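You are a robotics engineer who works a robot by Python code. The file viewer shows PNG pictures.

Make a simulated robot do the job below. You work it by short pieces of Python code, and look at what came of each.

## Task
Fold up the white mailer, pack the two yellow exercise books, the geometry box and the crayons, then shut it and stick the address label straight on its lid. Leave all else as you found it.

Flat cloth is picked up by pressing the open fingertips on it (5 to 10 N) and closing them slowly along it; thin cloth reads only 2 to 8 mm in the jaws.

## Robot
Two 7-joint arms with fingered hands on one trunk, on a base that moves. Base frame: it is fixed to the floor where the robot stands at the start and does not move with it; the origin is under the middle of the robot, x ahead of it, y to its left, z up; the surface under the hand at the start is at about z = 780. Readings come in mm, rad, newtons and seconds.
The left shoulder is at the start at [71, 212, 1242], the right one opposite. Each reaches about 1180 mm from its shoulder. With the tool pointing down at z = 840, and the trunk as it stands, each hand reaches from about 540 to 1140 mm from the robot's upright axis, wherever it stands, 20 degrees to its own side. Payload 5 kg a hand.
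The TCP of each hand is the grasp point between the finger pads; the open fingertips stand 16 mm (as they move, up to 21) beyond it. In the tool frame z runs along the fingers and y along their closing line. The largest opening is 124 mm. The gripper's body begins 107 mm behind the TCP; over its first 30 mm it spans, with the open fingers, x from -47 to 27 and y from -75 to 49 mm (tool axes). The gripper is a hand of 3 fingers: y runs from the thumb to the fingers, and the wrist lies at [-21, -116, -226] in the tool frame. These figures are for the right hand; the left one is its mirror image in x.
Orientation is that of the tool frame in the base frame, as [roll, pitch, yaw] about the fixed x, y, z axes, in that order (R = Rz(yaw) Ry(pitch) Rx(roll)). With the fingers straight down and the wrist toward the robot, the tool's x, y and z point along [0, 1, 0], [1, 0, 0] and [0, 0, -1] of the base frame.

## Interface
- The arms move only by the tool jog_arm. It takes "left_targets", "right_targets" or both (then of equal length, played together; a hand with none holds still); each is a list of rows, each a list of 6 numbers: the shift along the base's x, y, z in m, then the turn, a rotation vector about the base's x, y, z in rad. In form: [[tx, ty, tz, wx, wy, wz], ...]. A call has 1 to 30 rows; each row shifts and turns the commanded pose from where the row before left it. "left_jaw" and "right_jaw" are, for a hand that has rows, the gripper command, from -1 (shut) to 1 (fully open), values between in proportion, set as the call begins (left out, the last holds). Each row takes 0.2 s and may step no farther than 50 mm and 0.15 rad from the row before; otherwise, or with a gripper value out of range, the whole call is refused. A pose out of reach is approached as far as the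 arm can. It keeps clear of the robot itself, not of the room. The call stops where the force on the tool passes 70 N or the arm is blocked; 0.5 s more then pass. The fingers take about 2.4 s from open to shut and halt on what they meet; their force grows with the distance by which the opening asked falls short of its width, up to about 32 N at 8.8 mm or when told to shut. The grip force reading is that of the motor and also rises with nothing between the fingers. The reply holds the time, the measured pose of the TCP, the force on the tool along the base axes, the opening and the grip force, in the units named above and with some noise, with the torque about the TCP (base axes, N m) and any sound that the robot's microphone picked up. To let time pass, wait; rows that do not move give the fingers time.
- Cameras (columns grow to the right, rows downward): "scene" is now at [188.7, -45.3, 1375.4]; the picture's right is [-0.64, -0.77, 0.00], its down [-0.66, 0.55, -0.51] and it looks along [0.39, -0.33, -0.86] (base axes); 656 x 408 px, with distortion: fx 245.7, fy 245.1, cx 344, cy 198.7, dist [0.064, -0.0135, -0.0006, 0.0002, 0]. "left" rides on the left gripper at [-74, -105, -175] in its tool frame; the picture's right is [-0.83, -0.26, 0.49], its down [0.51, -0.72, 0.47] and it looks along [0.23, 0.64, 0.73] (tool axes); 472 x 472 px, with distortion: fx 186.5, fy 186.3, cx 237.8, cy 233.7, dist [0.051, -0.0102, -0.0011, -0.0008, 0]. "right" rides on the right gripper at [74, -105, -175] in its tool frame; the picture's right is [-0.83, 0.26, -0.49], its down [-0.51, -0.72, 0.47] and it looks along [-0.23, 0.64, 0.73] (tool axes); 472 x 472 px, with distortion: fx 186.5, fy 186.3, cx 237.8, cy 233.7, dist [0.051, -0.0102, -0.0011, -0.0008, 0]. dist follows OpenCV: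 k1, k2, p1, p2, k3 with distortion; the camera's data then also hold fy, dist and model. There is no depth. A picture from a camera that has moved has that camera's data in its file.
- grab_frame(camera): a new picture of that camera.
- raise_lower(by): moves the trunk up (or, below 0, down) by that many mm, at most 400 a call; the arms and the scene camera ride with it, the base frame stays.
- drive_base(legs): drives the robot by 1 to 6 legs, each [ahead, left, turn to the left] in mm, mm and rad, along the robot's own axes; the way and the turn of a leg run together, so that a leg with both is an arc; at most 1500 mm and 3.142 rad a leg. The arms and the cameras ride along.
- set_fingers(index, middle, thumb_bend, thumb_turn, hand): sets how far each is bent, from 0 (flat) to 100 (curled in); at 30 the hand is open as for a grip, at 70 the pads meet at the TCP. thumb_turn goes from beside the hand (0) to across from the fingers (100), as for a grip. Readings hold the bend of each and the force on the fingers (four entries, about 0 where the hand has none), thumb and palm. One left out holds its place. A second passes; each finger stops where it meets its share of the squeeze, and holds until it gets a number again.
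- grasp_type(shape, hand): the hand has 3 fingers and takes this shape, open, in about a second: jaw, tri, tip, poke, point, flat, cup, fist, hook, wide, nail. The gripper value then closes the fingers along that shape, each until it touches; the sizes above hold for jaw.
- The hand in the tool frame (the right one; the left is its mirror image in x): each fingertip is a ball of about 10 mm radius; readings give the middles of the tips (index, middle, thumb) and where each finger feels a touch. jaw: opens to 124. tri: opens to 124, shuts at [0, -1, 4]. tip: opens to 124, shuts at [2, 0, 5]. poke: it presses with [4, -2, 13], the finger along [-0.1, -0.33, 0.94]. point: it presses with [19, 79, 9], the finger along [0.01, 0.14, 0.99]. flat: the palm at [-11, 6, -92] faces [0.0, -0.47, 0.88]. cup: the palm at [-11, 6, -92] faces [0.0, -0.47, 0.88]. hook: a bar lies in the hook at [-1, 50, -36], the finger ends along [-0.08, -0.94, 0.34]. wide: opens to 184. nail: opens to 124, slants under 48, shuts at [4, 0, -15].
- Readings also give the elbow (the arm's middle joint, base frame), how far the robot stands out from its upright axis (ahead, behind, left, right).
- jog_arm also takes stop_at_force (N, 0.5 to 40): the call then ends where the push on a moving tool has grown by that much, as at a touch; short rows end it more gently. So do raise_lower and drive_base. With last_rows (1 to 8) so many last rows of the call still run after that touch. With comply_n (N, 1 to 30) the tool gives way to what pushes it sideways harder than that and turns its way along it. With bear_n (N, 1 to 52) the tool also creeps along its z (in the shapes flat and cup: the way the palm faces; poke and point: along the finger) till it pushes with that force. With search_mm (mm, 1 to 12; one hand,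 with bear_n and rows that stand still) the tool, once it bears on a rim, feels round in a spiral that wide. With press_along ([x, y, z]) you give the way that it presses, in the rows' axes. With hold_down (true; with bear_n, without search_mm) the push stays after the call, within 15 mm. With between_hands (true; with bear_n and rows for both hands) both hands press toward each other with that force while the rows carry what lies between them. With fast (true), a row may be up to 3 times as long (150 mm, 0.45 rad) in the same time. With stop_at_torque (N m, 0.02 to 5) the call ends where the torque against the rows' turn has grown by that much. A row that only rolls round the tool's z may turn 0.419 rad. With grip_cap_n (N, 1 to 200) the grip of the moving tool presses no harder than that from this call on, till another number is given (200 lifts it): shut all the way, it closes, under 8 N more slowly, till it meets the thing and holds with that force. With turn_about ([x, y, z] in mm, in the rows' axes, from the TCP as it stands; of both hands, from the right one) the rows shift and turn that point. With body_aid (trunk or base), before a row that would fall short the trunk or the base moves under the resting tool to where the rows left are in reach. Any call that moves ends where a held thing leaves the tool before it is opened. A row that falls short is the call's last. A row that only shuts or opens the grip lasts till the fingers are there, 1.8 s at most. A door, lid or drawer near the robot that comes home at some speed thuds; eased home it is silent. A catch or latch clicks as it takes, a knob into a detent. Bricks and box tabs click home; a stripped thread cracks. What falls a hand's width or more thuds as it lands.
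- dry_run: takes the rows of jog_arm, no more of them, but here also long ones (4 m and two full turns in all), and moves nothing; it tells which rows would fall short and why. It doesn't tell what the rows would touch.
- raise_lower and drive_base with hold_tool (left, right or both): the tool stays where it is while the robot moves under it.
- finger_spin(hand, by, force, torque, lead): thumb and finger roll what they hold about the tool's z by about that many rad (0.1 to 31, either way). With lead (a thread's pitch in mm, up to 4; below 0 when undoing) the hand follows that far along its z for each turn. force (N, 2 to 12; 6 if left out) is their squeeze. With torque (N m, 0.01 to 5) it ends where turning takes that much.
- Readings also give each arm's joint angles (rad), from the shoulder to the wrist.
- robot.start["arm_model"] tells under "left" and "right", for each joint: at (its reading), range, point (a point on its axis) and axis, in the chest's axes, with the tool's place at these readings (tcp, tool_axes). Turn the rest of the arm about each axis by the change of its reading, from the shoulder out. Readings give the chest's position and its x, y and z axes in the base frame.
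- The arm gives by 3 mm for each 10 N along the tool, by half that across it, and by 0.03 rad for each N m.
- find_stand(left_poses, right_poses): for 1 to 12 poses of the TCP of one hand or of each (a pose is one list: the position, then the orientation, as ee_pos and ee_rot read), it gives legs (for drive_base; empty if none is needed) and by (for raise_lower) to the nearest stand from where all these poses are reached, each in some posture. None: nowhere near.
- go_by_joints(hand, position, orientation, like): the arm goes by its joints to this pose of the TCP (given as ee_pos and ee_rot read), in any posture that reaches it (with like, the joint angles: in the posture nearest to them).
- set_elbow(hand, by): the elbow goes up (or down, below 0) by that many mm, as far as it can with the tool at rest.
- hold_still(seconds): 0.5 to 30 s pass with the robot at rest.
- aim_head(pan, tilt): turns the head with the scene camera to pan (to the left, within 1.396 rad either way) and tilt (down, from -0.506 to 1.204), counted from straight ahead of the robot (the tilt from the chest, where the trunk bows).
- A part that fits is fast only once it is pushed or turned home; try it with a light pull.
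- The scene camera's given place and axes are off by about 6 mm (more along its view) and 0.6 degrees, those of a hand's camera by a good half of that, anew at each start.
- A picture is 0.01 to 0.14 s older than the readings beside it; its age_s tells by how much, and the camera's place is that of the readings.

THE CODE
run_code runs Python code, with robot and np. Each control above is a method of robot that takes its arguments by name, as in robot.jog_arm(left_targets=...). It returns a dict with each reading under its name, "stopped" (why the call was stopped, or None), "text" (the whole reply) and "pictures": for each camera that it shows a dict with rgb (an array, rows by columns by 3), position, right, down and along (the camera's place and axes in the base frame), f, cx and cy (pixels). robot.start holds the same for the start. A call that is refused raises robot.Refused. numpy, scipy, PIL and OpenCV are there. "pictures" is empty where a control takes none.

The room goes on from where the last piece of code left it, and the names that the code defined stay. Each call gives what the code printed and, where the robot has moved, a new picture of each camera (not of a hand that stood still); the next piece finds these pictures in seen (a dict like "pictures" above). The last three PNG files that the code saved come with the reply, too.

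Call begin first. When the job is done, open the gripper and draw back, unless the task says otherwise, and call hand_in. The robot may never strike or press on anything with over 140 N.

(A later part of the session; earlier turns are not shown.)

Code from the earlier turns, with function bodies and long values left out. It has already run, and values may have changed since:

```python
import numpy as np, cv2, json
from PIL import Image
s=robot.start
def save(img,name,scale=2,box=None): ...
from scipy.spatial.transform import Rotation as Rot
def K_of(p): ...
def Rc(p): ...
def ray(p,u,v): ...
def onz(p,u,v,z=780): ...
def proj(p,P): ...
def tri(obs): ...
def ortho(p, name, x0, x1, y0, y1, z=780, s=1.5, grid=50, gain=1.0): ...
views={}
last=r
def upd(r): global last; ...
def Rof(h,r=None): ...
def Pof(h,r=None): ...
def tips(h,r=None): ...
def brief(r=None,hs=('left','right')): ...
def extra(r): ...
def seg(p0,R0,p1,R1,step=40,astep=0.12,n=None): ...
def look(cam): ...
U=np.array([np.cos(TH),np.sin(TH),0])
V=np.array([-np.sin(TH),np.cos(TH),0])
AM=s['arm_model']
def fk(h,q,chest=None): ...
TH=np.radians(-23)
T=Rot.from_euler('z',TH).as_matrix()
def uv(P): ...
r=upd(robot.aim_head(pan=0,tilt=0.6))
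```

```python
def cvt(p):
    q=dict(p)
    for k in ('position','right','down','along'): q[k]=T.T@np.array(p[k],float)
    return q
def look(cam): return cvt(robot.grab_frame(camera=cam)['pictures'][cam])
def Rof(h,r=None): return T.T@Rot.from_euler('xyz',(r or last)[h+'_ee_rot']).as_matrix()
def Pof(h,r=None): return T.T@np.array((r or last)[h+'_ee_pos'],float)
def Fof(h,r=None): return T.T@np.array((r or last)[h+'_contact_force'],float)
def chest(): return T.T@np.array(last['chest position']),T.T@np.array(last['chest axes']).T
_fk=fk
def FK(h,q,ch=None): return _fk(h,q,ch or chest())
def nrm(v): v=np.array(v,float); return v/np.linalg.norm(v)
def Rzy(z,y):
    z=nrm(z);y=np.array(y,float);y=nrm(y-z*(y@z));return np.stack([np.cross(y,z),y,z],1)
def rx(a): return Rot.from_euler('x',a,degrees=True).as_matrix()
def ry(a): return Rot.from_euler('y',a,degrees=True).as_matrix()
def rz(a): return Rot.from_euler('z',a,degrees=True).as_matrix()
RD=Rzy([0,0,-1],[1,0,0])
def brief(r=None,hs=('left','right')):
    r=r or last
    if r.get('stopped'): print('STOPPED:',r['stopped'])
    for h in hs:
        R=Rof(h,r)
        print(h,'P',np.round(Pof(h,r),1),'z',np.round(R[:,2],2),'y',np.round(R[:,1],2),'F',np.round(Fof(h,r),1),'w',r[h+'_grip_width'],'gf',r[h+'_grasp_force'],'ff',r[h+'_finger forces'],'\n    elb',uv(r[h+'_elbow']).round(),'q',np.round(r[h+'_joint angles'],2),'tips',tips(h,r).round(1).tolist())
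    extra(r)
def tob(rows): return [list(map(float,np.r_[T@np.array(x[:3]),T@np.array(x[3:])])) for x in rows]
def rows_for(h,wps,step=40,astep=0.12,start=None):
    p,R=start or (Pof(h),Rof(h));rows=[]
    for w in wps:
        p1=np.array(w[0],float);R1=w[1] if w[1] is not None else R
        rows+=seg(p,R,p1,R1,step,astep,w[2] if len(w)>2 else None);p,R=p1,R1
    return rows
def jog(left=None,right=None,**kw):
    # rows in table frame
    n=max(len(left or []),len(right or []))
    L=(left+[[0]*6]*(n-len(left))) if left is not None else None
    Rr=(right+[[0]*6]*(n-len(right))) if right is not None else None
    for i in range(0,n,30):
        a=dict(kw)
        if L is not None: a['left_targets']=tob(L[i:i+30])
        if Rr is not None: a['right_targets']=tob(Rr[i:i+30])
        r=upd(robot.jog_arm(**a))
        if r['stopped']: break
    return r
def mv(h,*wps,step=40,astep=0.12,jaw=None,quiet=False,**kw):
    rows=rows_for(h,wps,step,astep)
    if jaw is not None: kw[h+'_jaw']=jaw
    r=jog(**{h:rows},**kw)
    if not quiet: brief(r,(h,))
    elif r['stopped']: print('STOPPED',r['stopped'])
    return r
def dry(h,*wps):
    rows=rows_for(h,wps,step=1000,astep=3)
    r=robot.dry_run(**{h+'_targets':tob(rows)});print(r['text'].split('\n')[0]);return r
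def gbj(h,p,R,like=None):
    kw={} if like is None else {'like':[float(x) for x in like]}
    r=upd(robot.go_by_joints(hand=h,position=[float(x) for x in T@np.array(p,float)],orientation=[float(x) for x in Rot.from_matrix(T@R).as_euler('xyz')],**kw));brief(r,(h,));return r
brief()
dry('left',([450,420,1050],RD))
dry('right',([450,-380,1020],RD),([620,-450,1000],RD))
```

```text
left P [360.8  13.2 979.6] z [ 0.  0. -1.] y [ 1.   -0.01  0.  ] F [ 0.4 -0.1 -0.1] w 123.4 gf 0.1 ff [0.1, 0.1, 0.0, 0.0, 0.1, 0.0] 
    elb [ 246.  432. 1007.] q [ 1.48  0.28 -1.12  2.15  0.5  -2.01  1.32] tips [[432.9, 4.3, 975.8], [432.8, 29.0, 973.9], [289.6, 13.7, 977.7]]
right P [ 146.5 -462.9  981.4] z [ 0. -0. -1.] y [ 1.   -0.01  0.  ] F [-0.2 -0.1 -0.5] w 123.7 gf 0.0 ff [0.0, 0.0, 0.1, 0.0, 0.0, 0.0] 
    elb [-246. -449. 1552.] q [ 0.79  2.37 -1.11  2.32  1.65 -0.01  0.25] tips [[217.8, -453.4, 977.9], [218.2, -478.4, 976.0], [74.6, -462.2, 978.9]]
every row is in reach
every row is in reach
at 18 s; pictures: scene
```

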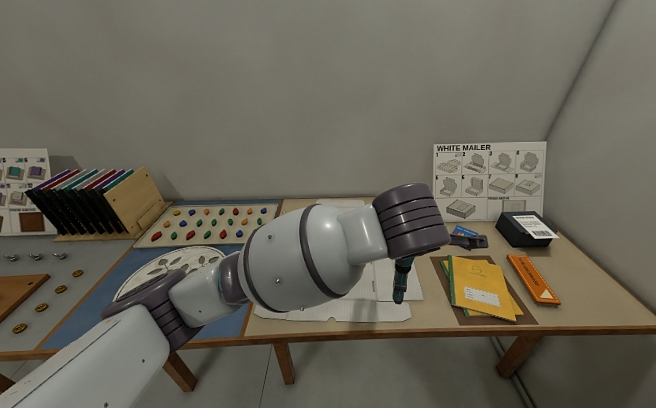

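```python
mv('left',([450,420,1050],RD))
upd(robot.grasp_type(shape='fist',hand='right'))
mv('right',([450,-380,1020],RD),([680,-480,970],RD))
p=look('right');save(p['rgb'],'a.png',3,(150,0,472,330))
ps=look('scene');ortho(ps,'b.png',280,1000,-750,500,s=1.1)
```

```text
left P [ 450.1  419.9 1048.6] z [-0. -0. -1.] y [ 1.  0. -0.] F [ 0.4 -0.  -0.2] w 123.4 gf 0.0 ff [0.1, 0.0, 0.0, 0.1, 0.1, 0.1] 
    elb [  47.  764. 1172.] q [ 1.6   1.18 -0.98  2.14  1.02 -1.4   0.9 ] tips [[522.2, 411.6, 1044.8], [522.0, 436.2, 1042.7], [378.9, 419.9, 1046.7]]
  * left joints allow a turn about the tool's z of : [3.84, -2.094]
STOPPED: stopped in row 7 (right hand): the arm was blocked (forearm on something outside); the commanded pose is now the measured one
right P [ 388.6 -397.1 1013.3] z [-0.01 -0.   -1.  ] y [ 1.    0.   -0.01] F [ 0.8 -0.  -1. ] w 0.1 gf 0.0 ff [0.1, 0.0, 0.0, 0.0, 0.0, 0.0] 
    elb [-131. -558. 1347.] q [ 0.51  1.81 -0.22  2.04  1.35 -0.74  0.61] tips [[382.6, -387.9, 1083.0], [381.4, -411.0, 1083.8], [408.0, -370.0, 1037.2]]
  * right joints allow a turn about the tool's z of : [2.793, -0.524]
  * the right forearm leant on something, up to 32 N : 
  * stops so far : 1
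  * stopped in row 7 (right hand) : the arm was blocked (forearm on something outside); the commanded pose is now the measured one
at 25 s; pictures: scene, right, left, a.png, b.png
```

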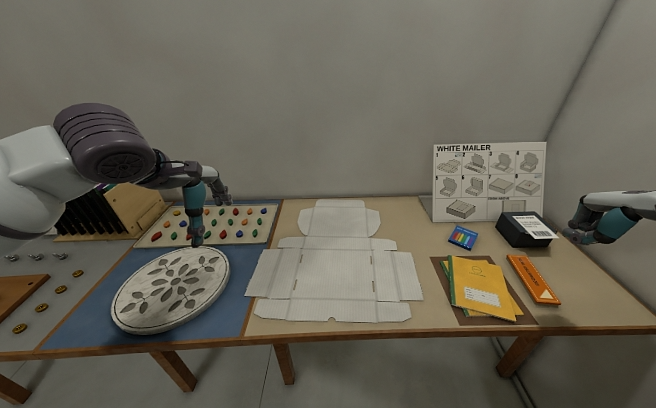

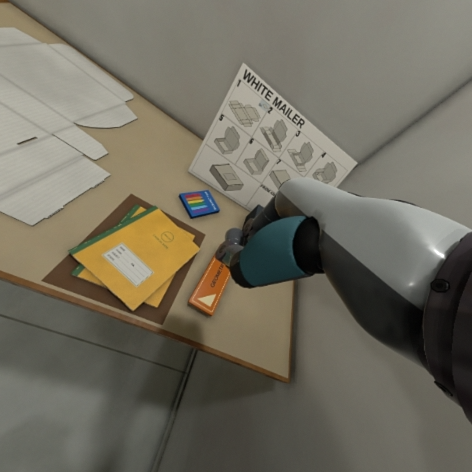

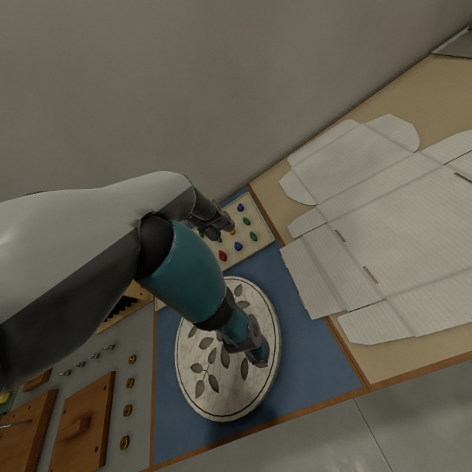

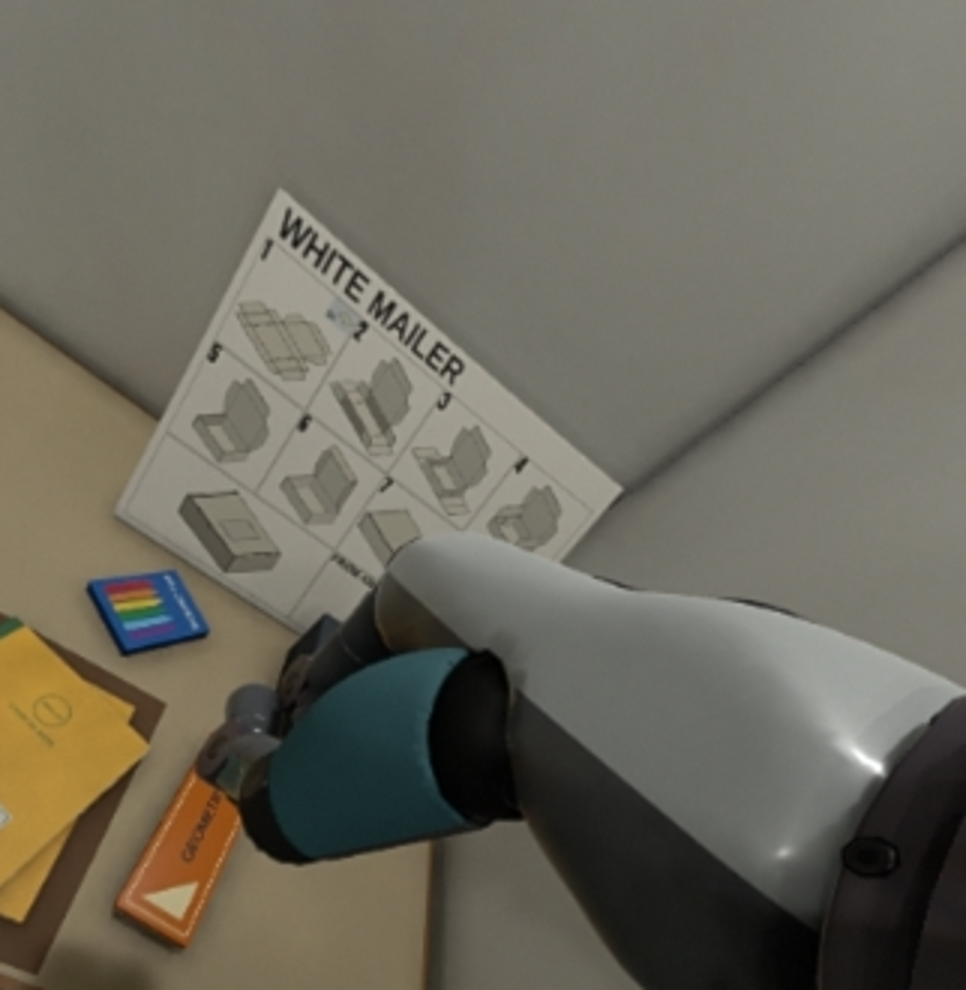

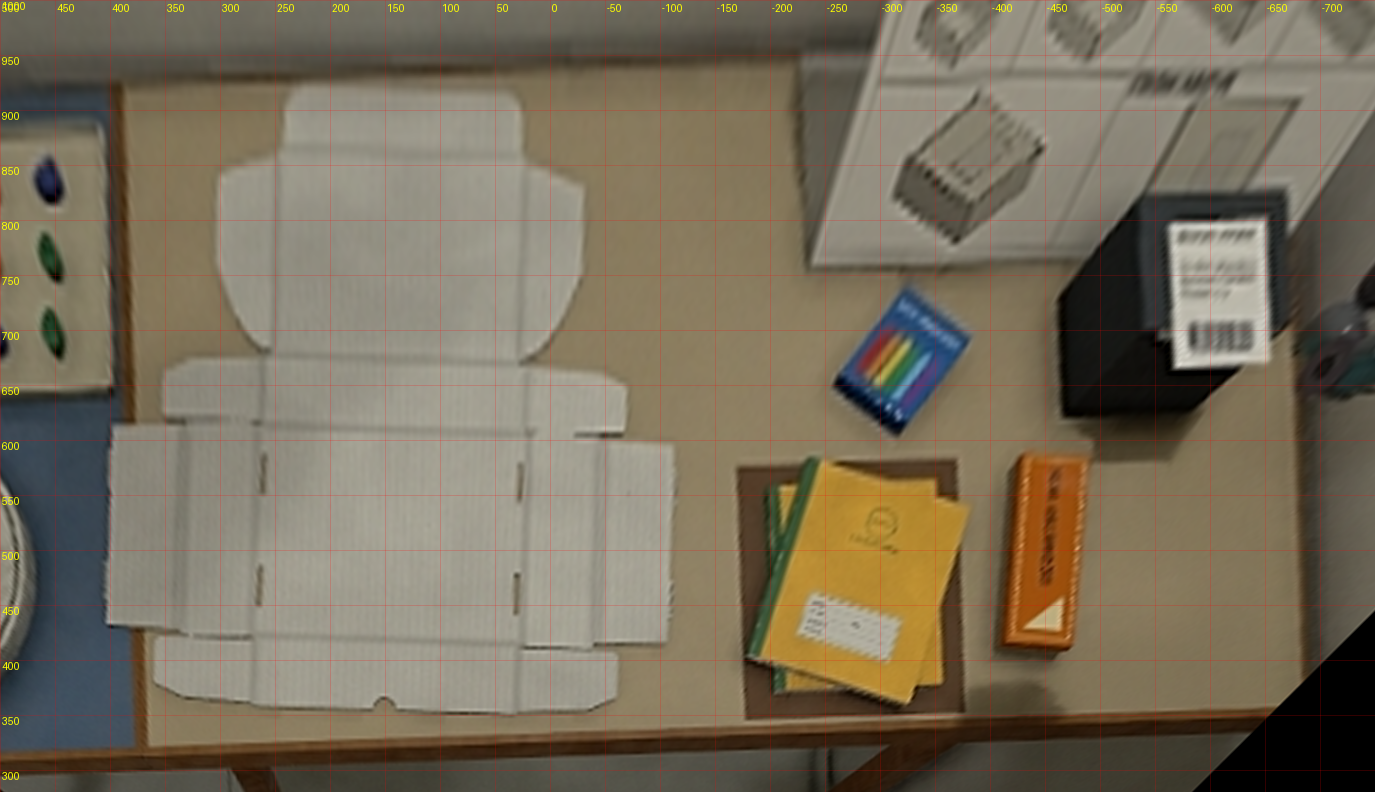

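```python
a=FK('right',last['right_joint angles']);print(a[2].round(),a[3].round(2))
r=upd(robot.aim_head(pan=-1.39,tilt=-0.2));p=look('scene');save(p['rgb'],'a.png',2)
```

```text
[[-159.   -8. 1243.]
 [-160.  -92. 1243.]
 [-162. -231. 1276.]
 [-131. -559. 1349.]
 [   9. -536. 1317.]
 [ 275. -419. 1240.]
 [ 307. -419. 1196.]] [[-0.01 -1.    0.  ]
 [-1.    0.01 -0.04]
 [-0.01 -0.97  0.24]
 [ 0.18  0.23  0.96]
 [ 0.88  0.39 -0.26]
 [ 0.46 -0.82  0.34]
 [ 0.6   0.   -0.8 ]]
at 27 s; pictures: scene, a.png
```

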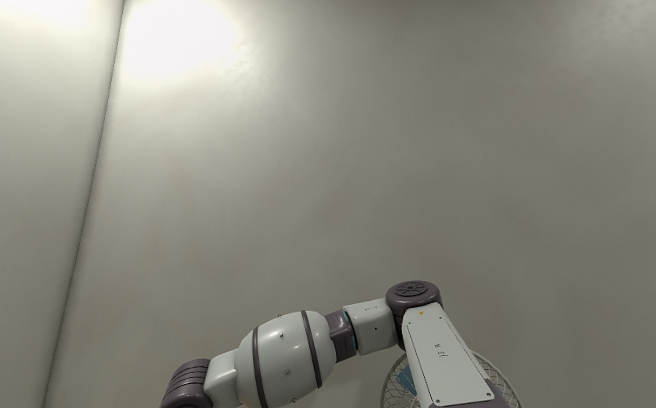

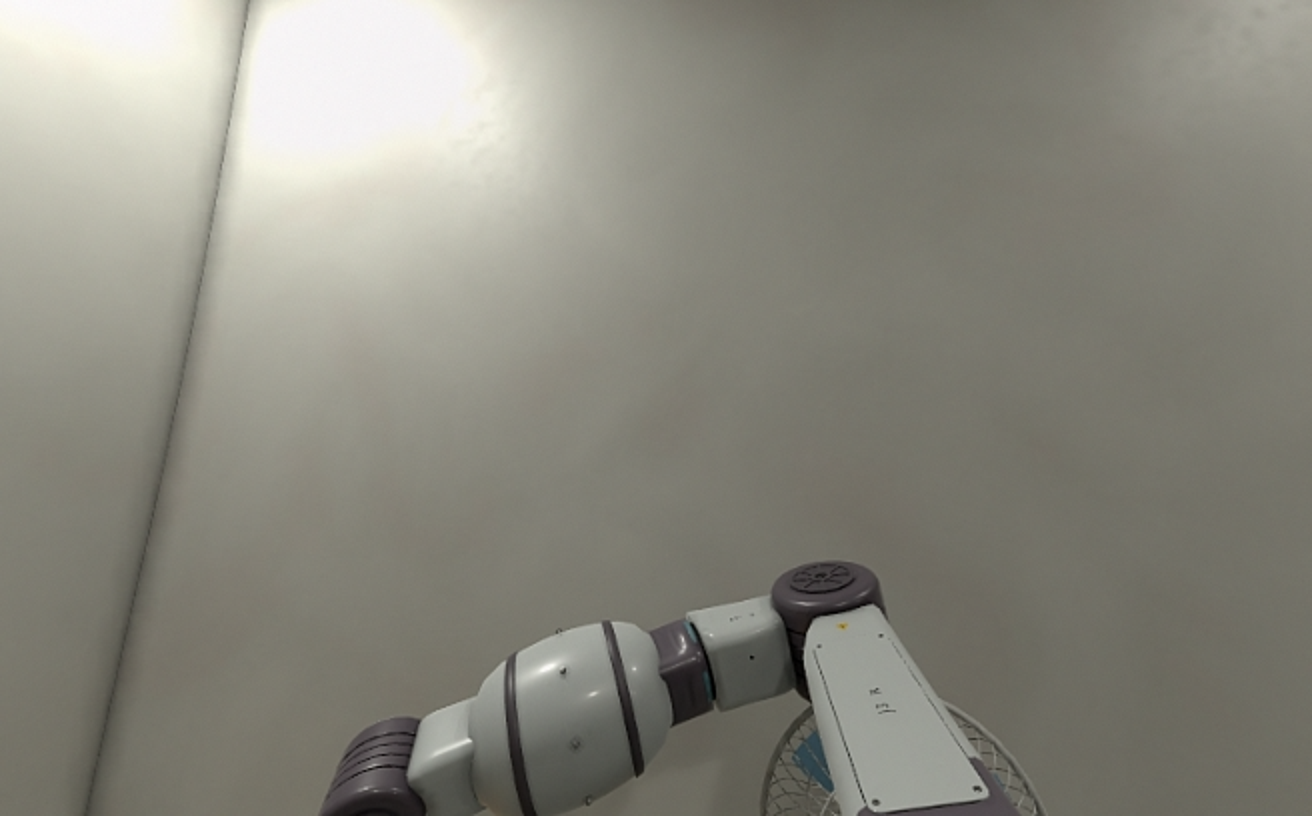

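```python
pf0=p
r=upd(robot.aim_head(pan=-1.39,tilt=0.25));pf1=look('scene');save(pf1['rgb'],'a.png',2)
r=upd(robot.aim_head(pan=-1.39,tilt=0.9));pf2=look('scene');save(pf2['rgb'],'b.png',2)
print(pf1['position'])
```

```text
[ -77.855   21.922 1445.5  ]
at 30 s; pictures: scene, a.png, b.png
```

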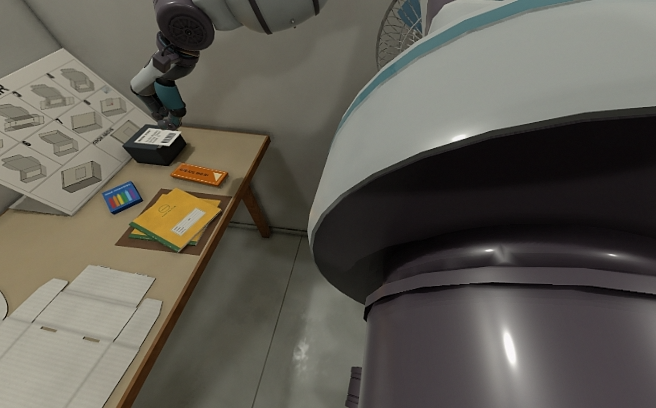

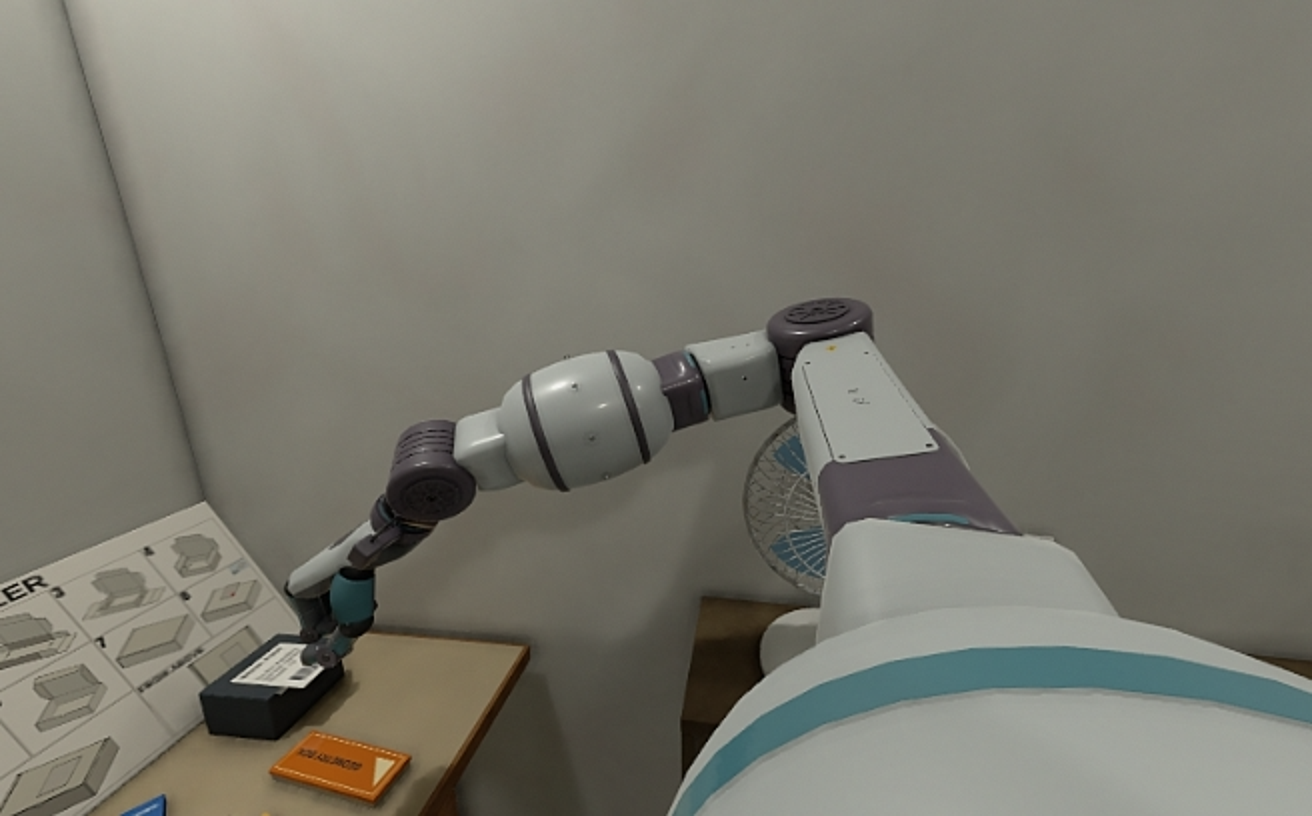

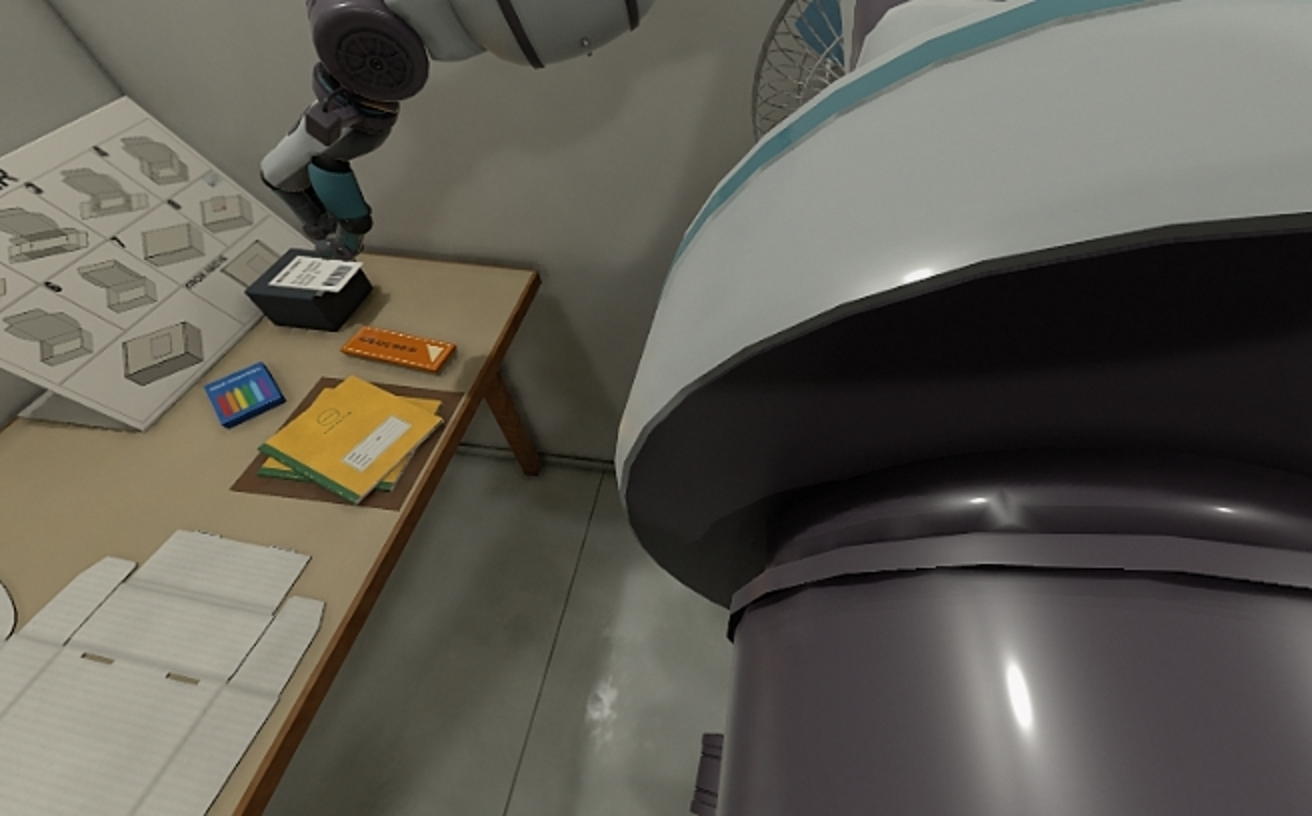

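```python
r=upd(robot.set_elbow(hand='right',by=120));brief(r,('right',))
r=upd(robot.aim_head(pan=-1.39,tilt=0.25));pf3=look('scene');save(pf3['rgb'],'a.png',2)
```

```text
right P [ 388.5 -397.6 1012.9] z [-0.01  0.   -1.  ] y [ 1.    0.   -0.01] F [-0.4  0.  -0.5] w 0.1 gf 0.1 ff [0.0, 0.0, 0.0, 0.0, 0.0, 0.0] 
    elb [ -98. -516. 1461.] q [ 0.33  2.07 -0.24  2.04  1.42 -0.46  0.7 ] tips [[382.7, -388.5, 1082.7], [381.5, -411.6, 1083.3], [408.0, -370.5, 1036.8]]
  * stops so far : 1
at 33 s; pictures: scene, a.png
```

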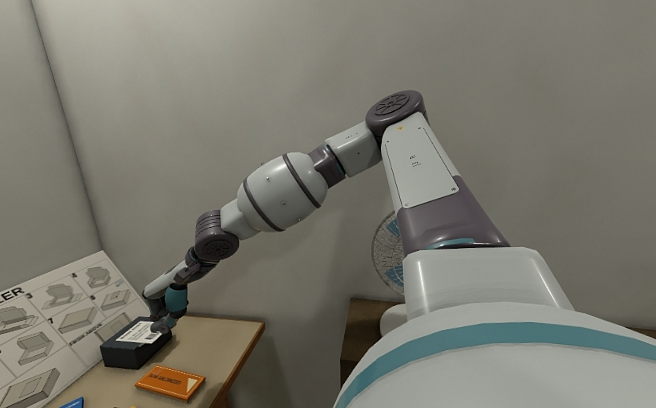

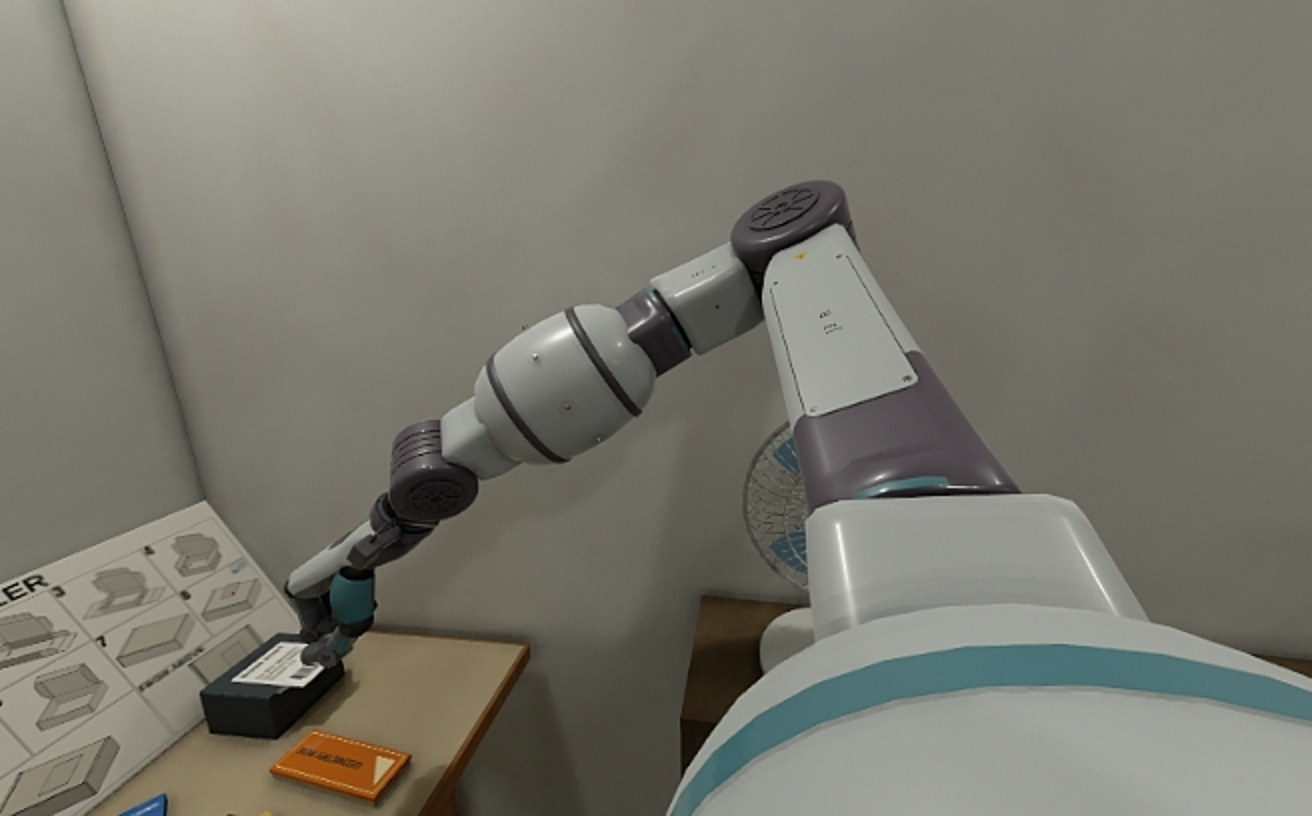

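```python
for tgt in ([460,-380,1010],[530,-380,1000],[600,-400,990],[670,-450,975]):
    r=mv('right',(tgt,RD))
    e=uv(r['right_elbow'])
    if r['stopped']: break
    if e[2]<1420 and e[0]<40: r=upd(robot.set_elbow(hand='right',by=80));brief(r,('right',))
pf4=look('scene');save(pf4['rgb'],'b.png',2)
p=look('right');save(p['rgb'],'a.png',3,(130,0,472,330))
```

```text
right P [ 460.4 -379.4 1009.1] z [-0. -0. -1.] y [ 1.  0. -0.] F [-0.4 -0.6 -0.5] w 0.1 gf 0.1 ff [0.0, 0.1, 0.0, 0.1, 0.1, 0.0] 
    elb [ -27. -502. 1456.] q [ 0.04  2.11  0.04  1.9   1.48 -0.46  0.71] tips [[454.4, -370.2, 1078.8], [453.2, -393.3, 1079.5], [479.9, -352.2, 1033.0]]
  * right joints allow a turn about the tool's z of : [2.793, 0.0]
  * stops so far : 1
right P [ 530.6 -379.6 1000.3] z [ 0.  0. -1.] y [ 1.   -0.01  0.  ] F [-1.1 -0.   1.2] w 0.1 gf 0.1 ff [0.0, 0.1, 0.0, 0.0, 0.0, 0.0] 
    elb [  34. -478. 1446.] q [-0.19  2.19  0.22  1.72  1.6  -0.43  0.64] tips [[524.3, -370.6, 1070.0], [522.8, -393.7, 1070.6], [550.2, -352.7, 1024.4]]
  * right joints allow a turn about the tool's z of : [0.0, 0.0]
  * stops so far : 1
right P [ 600.3 -400.4  992.1] z [ 0.  0. -1.] y [1. 0. 0.] F [0.4 0.9 1. ] w 0.1 gf 0.0 ff [0.0, 0.1, 0.0, 0.1, 0.0, 0.0] 
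    elb [  88. -468. 1408.] q [-0.41  2.22  0.4   1.49  1.82 -0.45  0.38] tips [[593.9, -391.3, 1061.8], [592.7, -414.4, 1062.5], [619.6, -373.3, 1016.1]]
  * right joints allow a turn about the tool's z of : [2.618, -1.92]
  * stops so far : 1
right P [ 670.6 -450.1  972.9] z [ 0.  0. -1.] y [1. 0. 0.] F [-0.1  0.5 -0.7] w 0.1 gf 0.1 ff [0.1, 0.1, 0.0, 0.0, 0.0, 0.1] 
    elb [ 139. -455. 1348.] q [-0.68  2.25  0.65  1.15  2.05 -0.54  0.04] tips [[664.1, -441.0, 1042.6], [662.8, -464.1, 1043.3], [689.8, -422.9, 997.0]]
  * right joints allow a turn about the tool's z of : [1.92, -1.047]
  * stops so far : 1
at 38 s; pictures: scene, right, b.png, a.png
```

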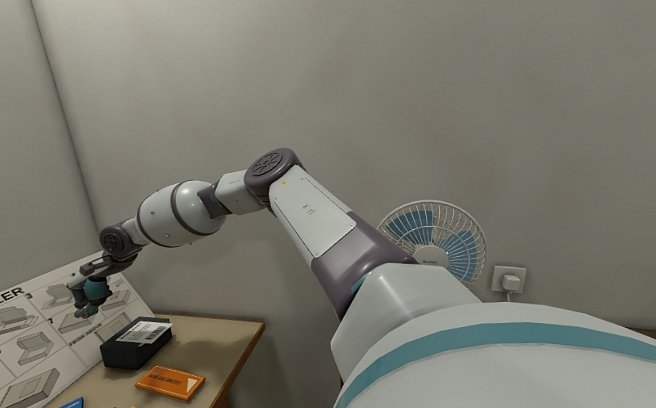

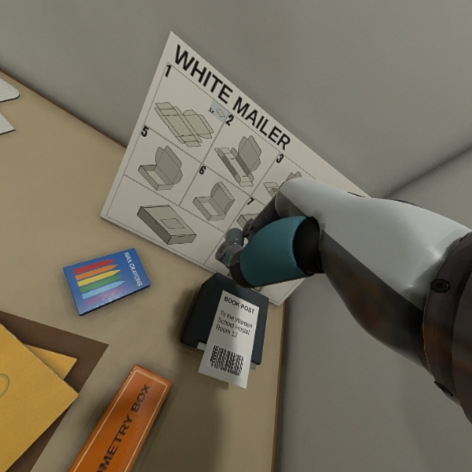

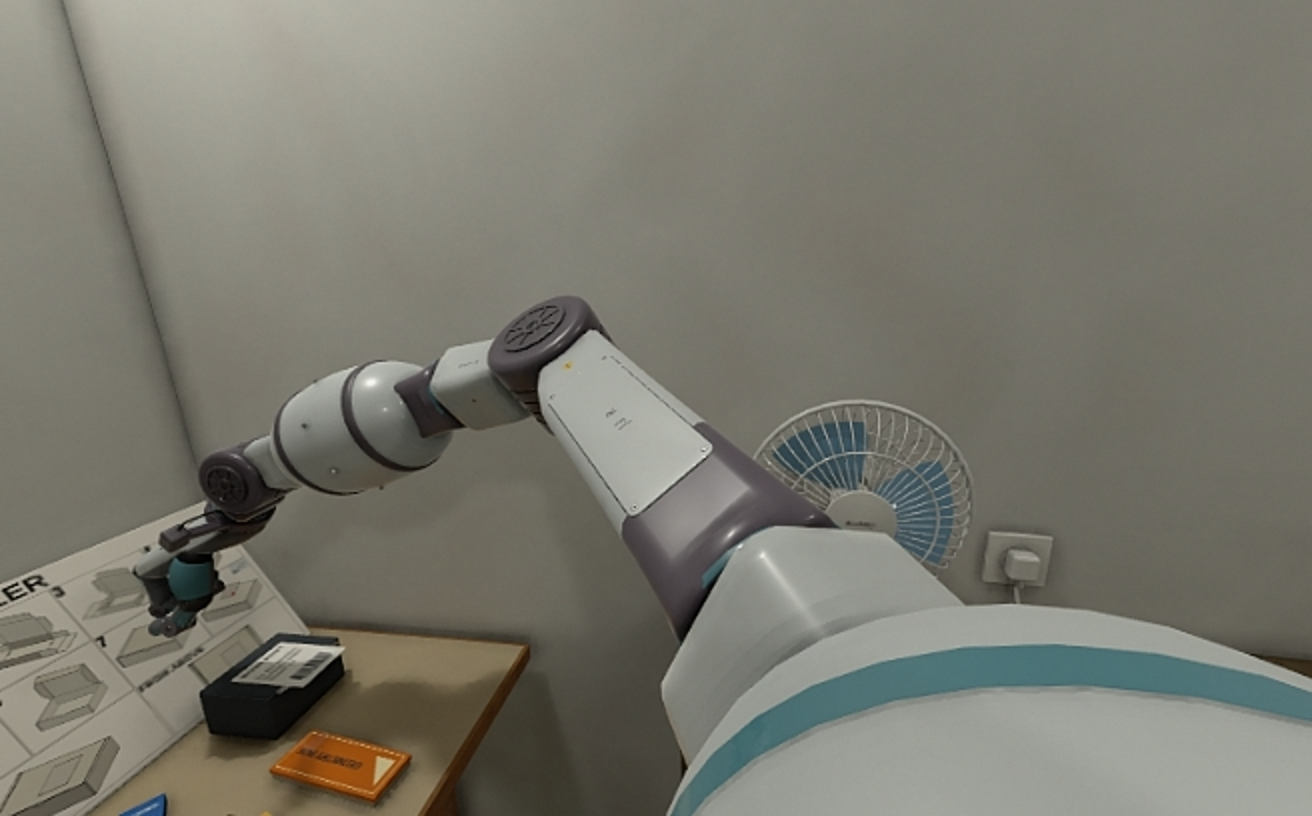

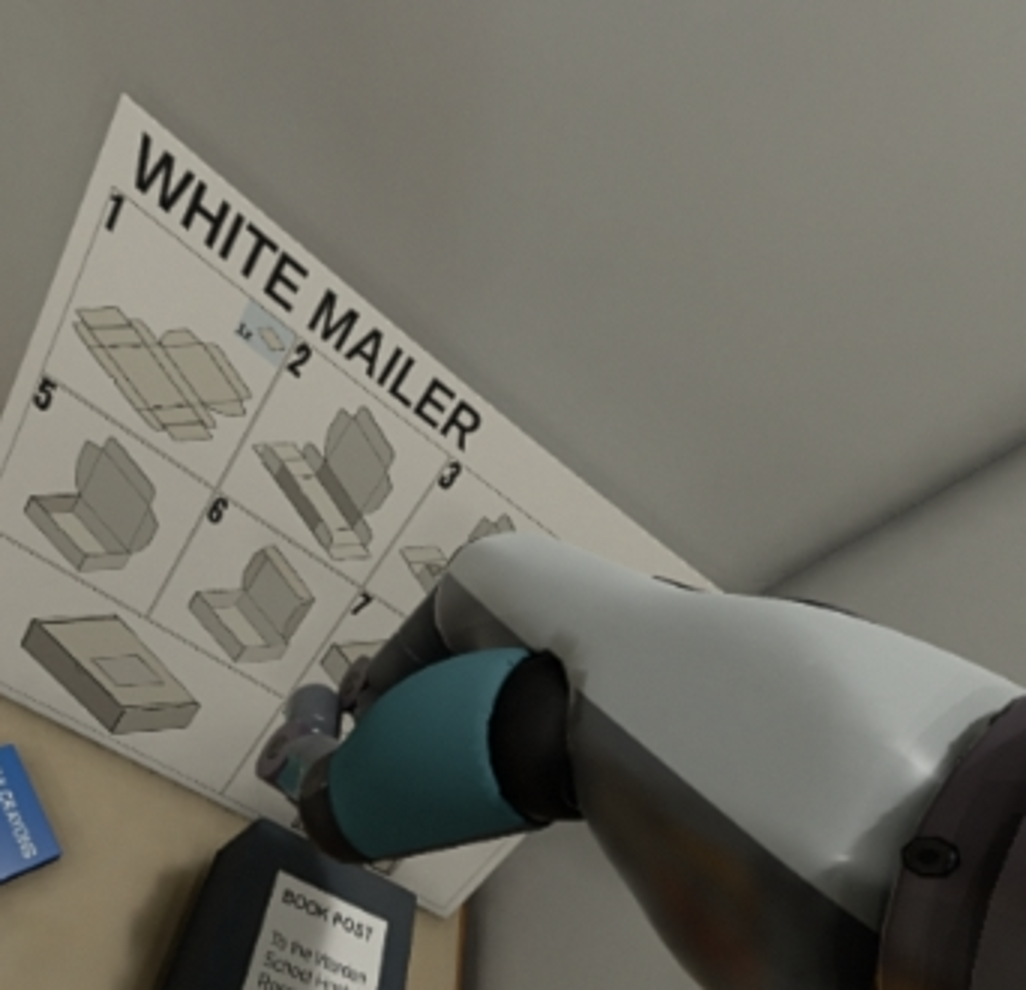

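```python
pc1=p
r=mv('right',([620,-530,965],rz(-35)@RD),step=25,astep=0.08)
pc2=look('right')
def plane_view(p,name,o,ex,ey,w,h,s=2.5,gain=1.3):
    W=int(w*s);H=int(h*s)
    a,b=np.meshgrid(np.arange(W)/s,np.arange(H)/s)
    P=np.array(o)+a.ravel()[:,None]*np.array(ex)+b.ravel()[:,None]*np.array(ey)
    q=np.nan_to_num(proj(p,P),nan=-10).astype(np.float32)
    im=cv2.remap(np.array(p['rgb']).astype(np.uint8),q[:,0].reshape(H,W),q[:,1].reshape(H,W),cv2.INTER_CUBIC)
    Image.fromarray(np.clip(im*float(gain),0,255).astype(np.uint8)).save(name)
o=uv([740.4,-565.4,1044]);ey=nrm(uv([594,-504.5,787])-o);ex=nrm([0.035,-1,0])
plane_view(pc2,'a.png',o-10*ex-10*ey,ex,ey,450,330,3)
plane_view(pc1,'b.png',o-10*ex-10*ey,ex,ey,450,330,3)
```

```text
right P [ 619.4 -529.7  964.6] z [-0.   -0.01 -1.  ] y [ 0.82 -0.57  0.  ] F [ 0.2 -0.3  0.1] w 0.1 gf 0.1 ff [0.0, 0.0, 0.0, 0.0, 0.1, 0.0] 
    elb [ 134. -431. 1416.] q [-0.47  2.34  0.22  1.3   1.66 -0.51  1.08] tips [[619.7, -518.2, 1034.2], [605.5, -536.4, 1035.1], [650.8, -518.3, 988.4]]
  * right joints allow a turn about the tool's z of : [1.571, -1.571]
  * stops so far : 1
at 41 s; pictures: scene, right, a.png, b.png
```

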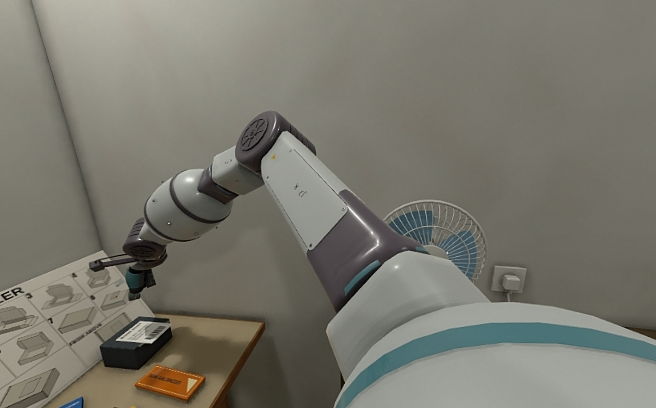

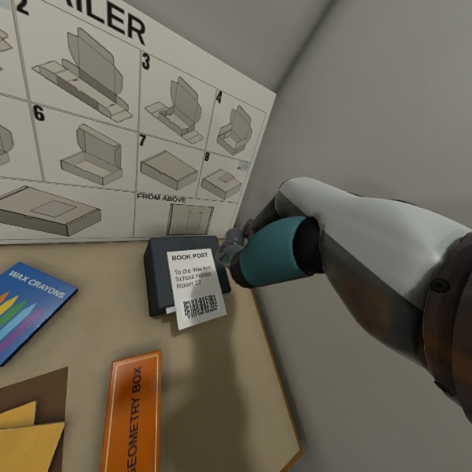

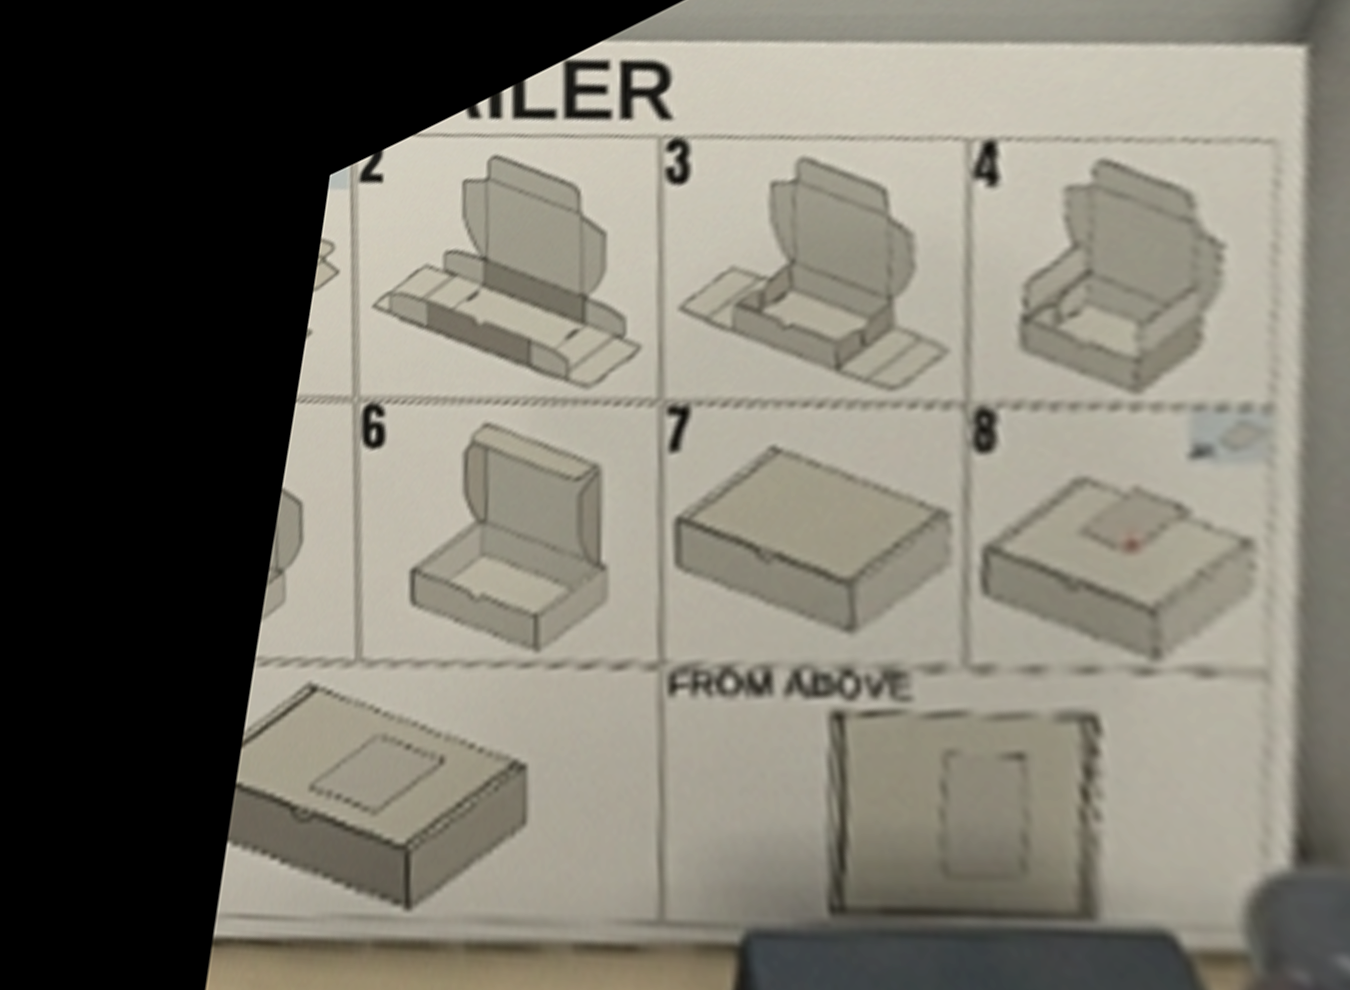

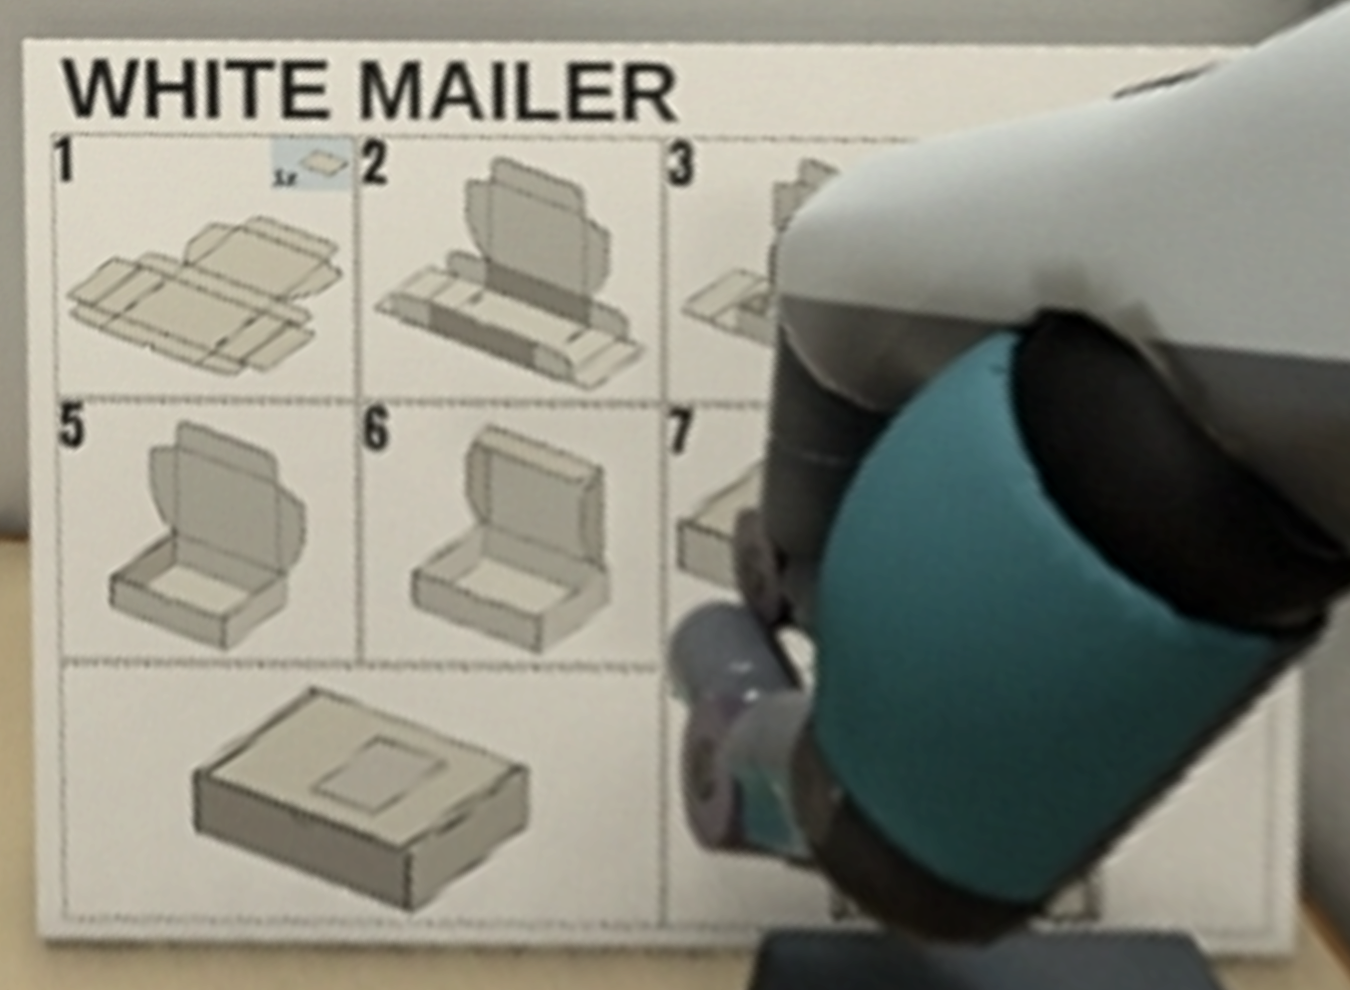

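```python
r=mv('right',([600,-400,990],RD),([560,-150,930],RD),step=35)
r=upd(robot.aim_head(pan=0,tilt=0.75))
pr1=look('right');ortho(pr1,'a.png',330,950,-250,400,s=1.8,gain=1.3)
```

```text
right P [ 560.1 -151.2  931.3] z [-0. -0. -1.] y [ 1.   -0.01 -0.  ] F [ 0.9 -0.1  0. ] w 0.1 gf 0.0 ff [0.0, 0.0, 0.0, 0.0, 0.0, 0.1] 
    elb [ 163. -412. 1403.] q [-0.56  2.37  0.62  1.84  1.04 -0.65  1.38] tips [[554.0, -141.9, 1001.2], [552.6, -165.0, 1001.7], [579.7, -124.2, 955.2]]
  * right joints allow a turn about the tool's z of : [1.92, -0.349]
  * stops so far : 1
at 46 s; pictures: scene, right, a.png
```

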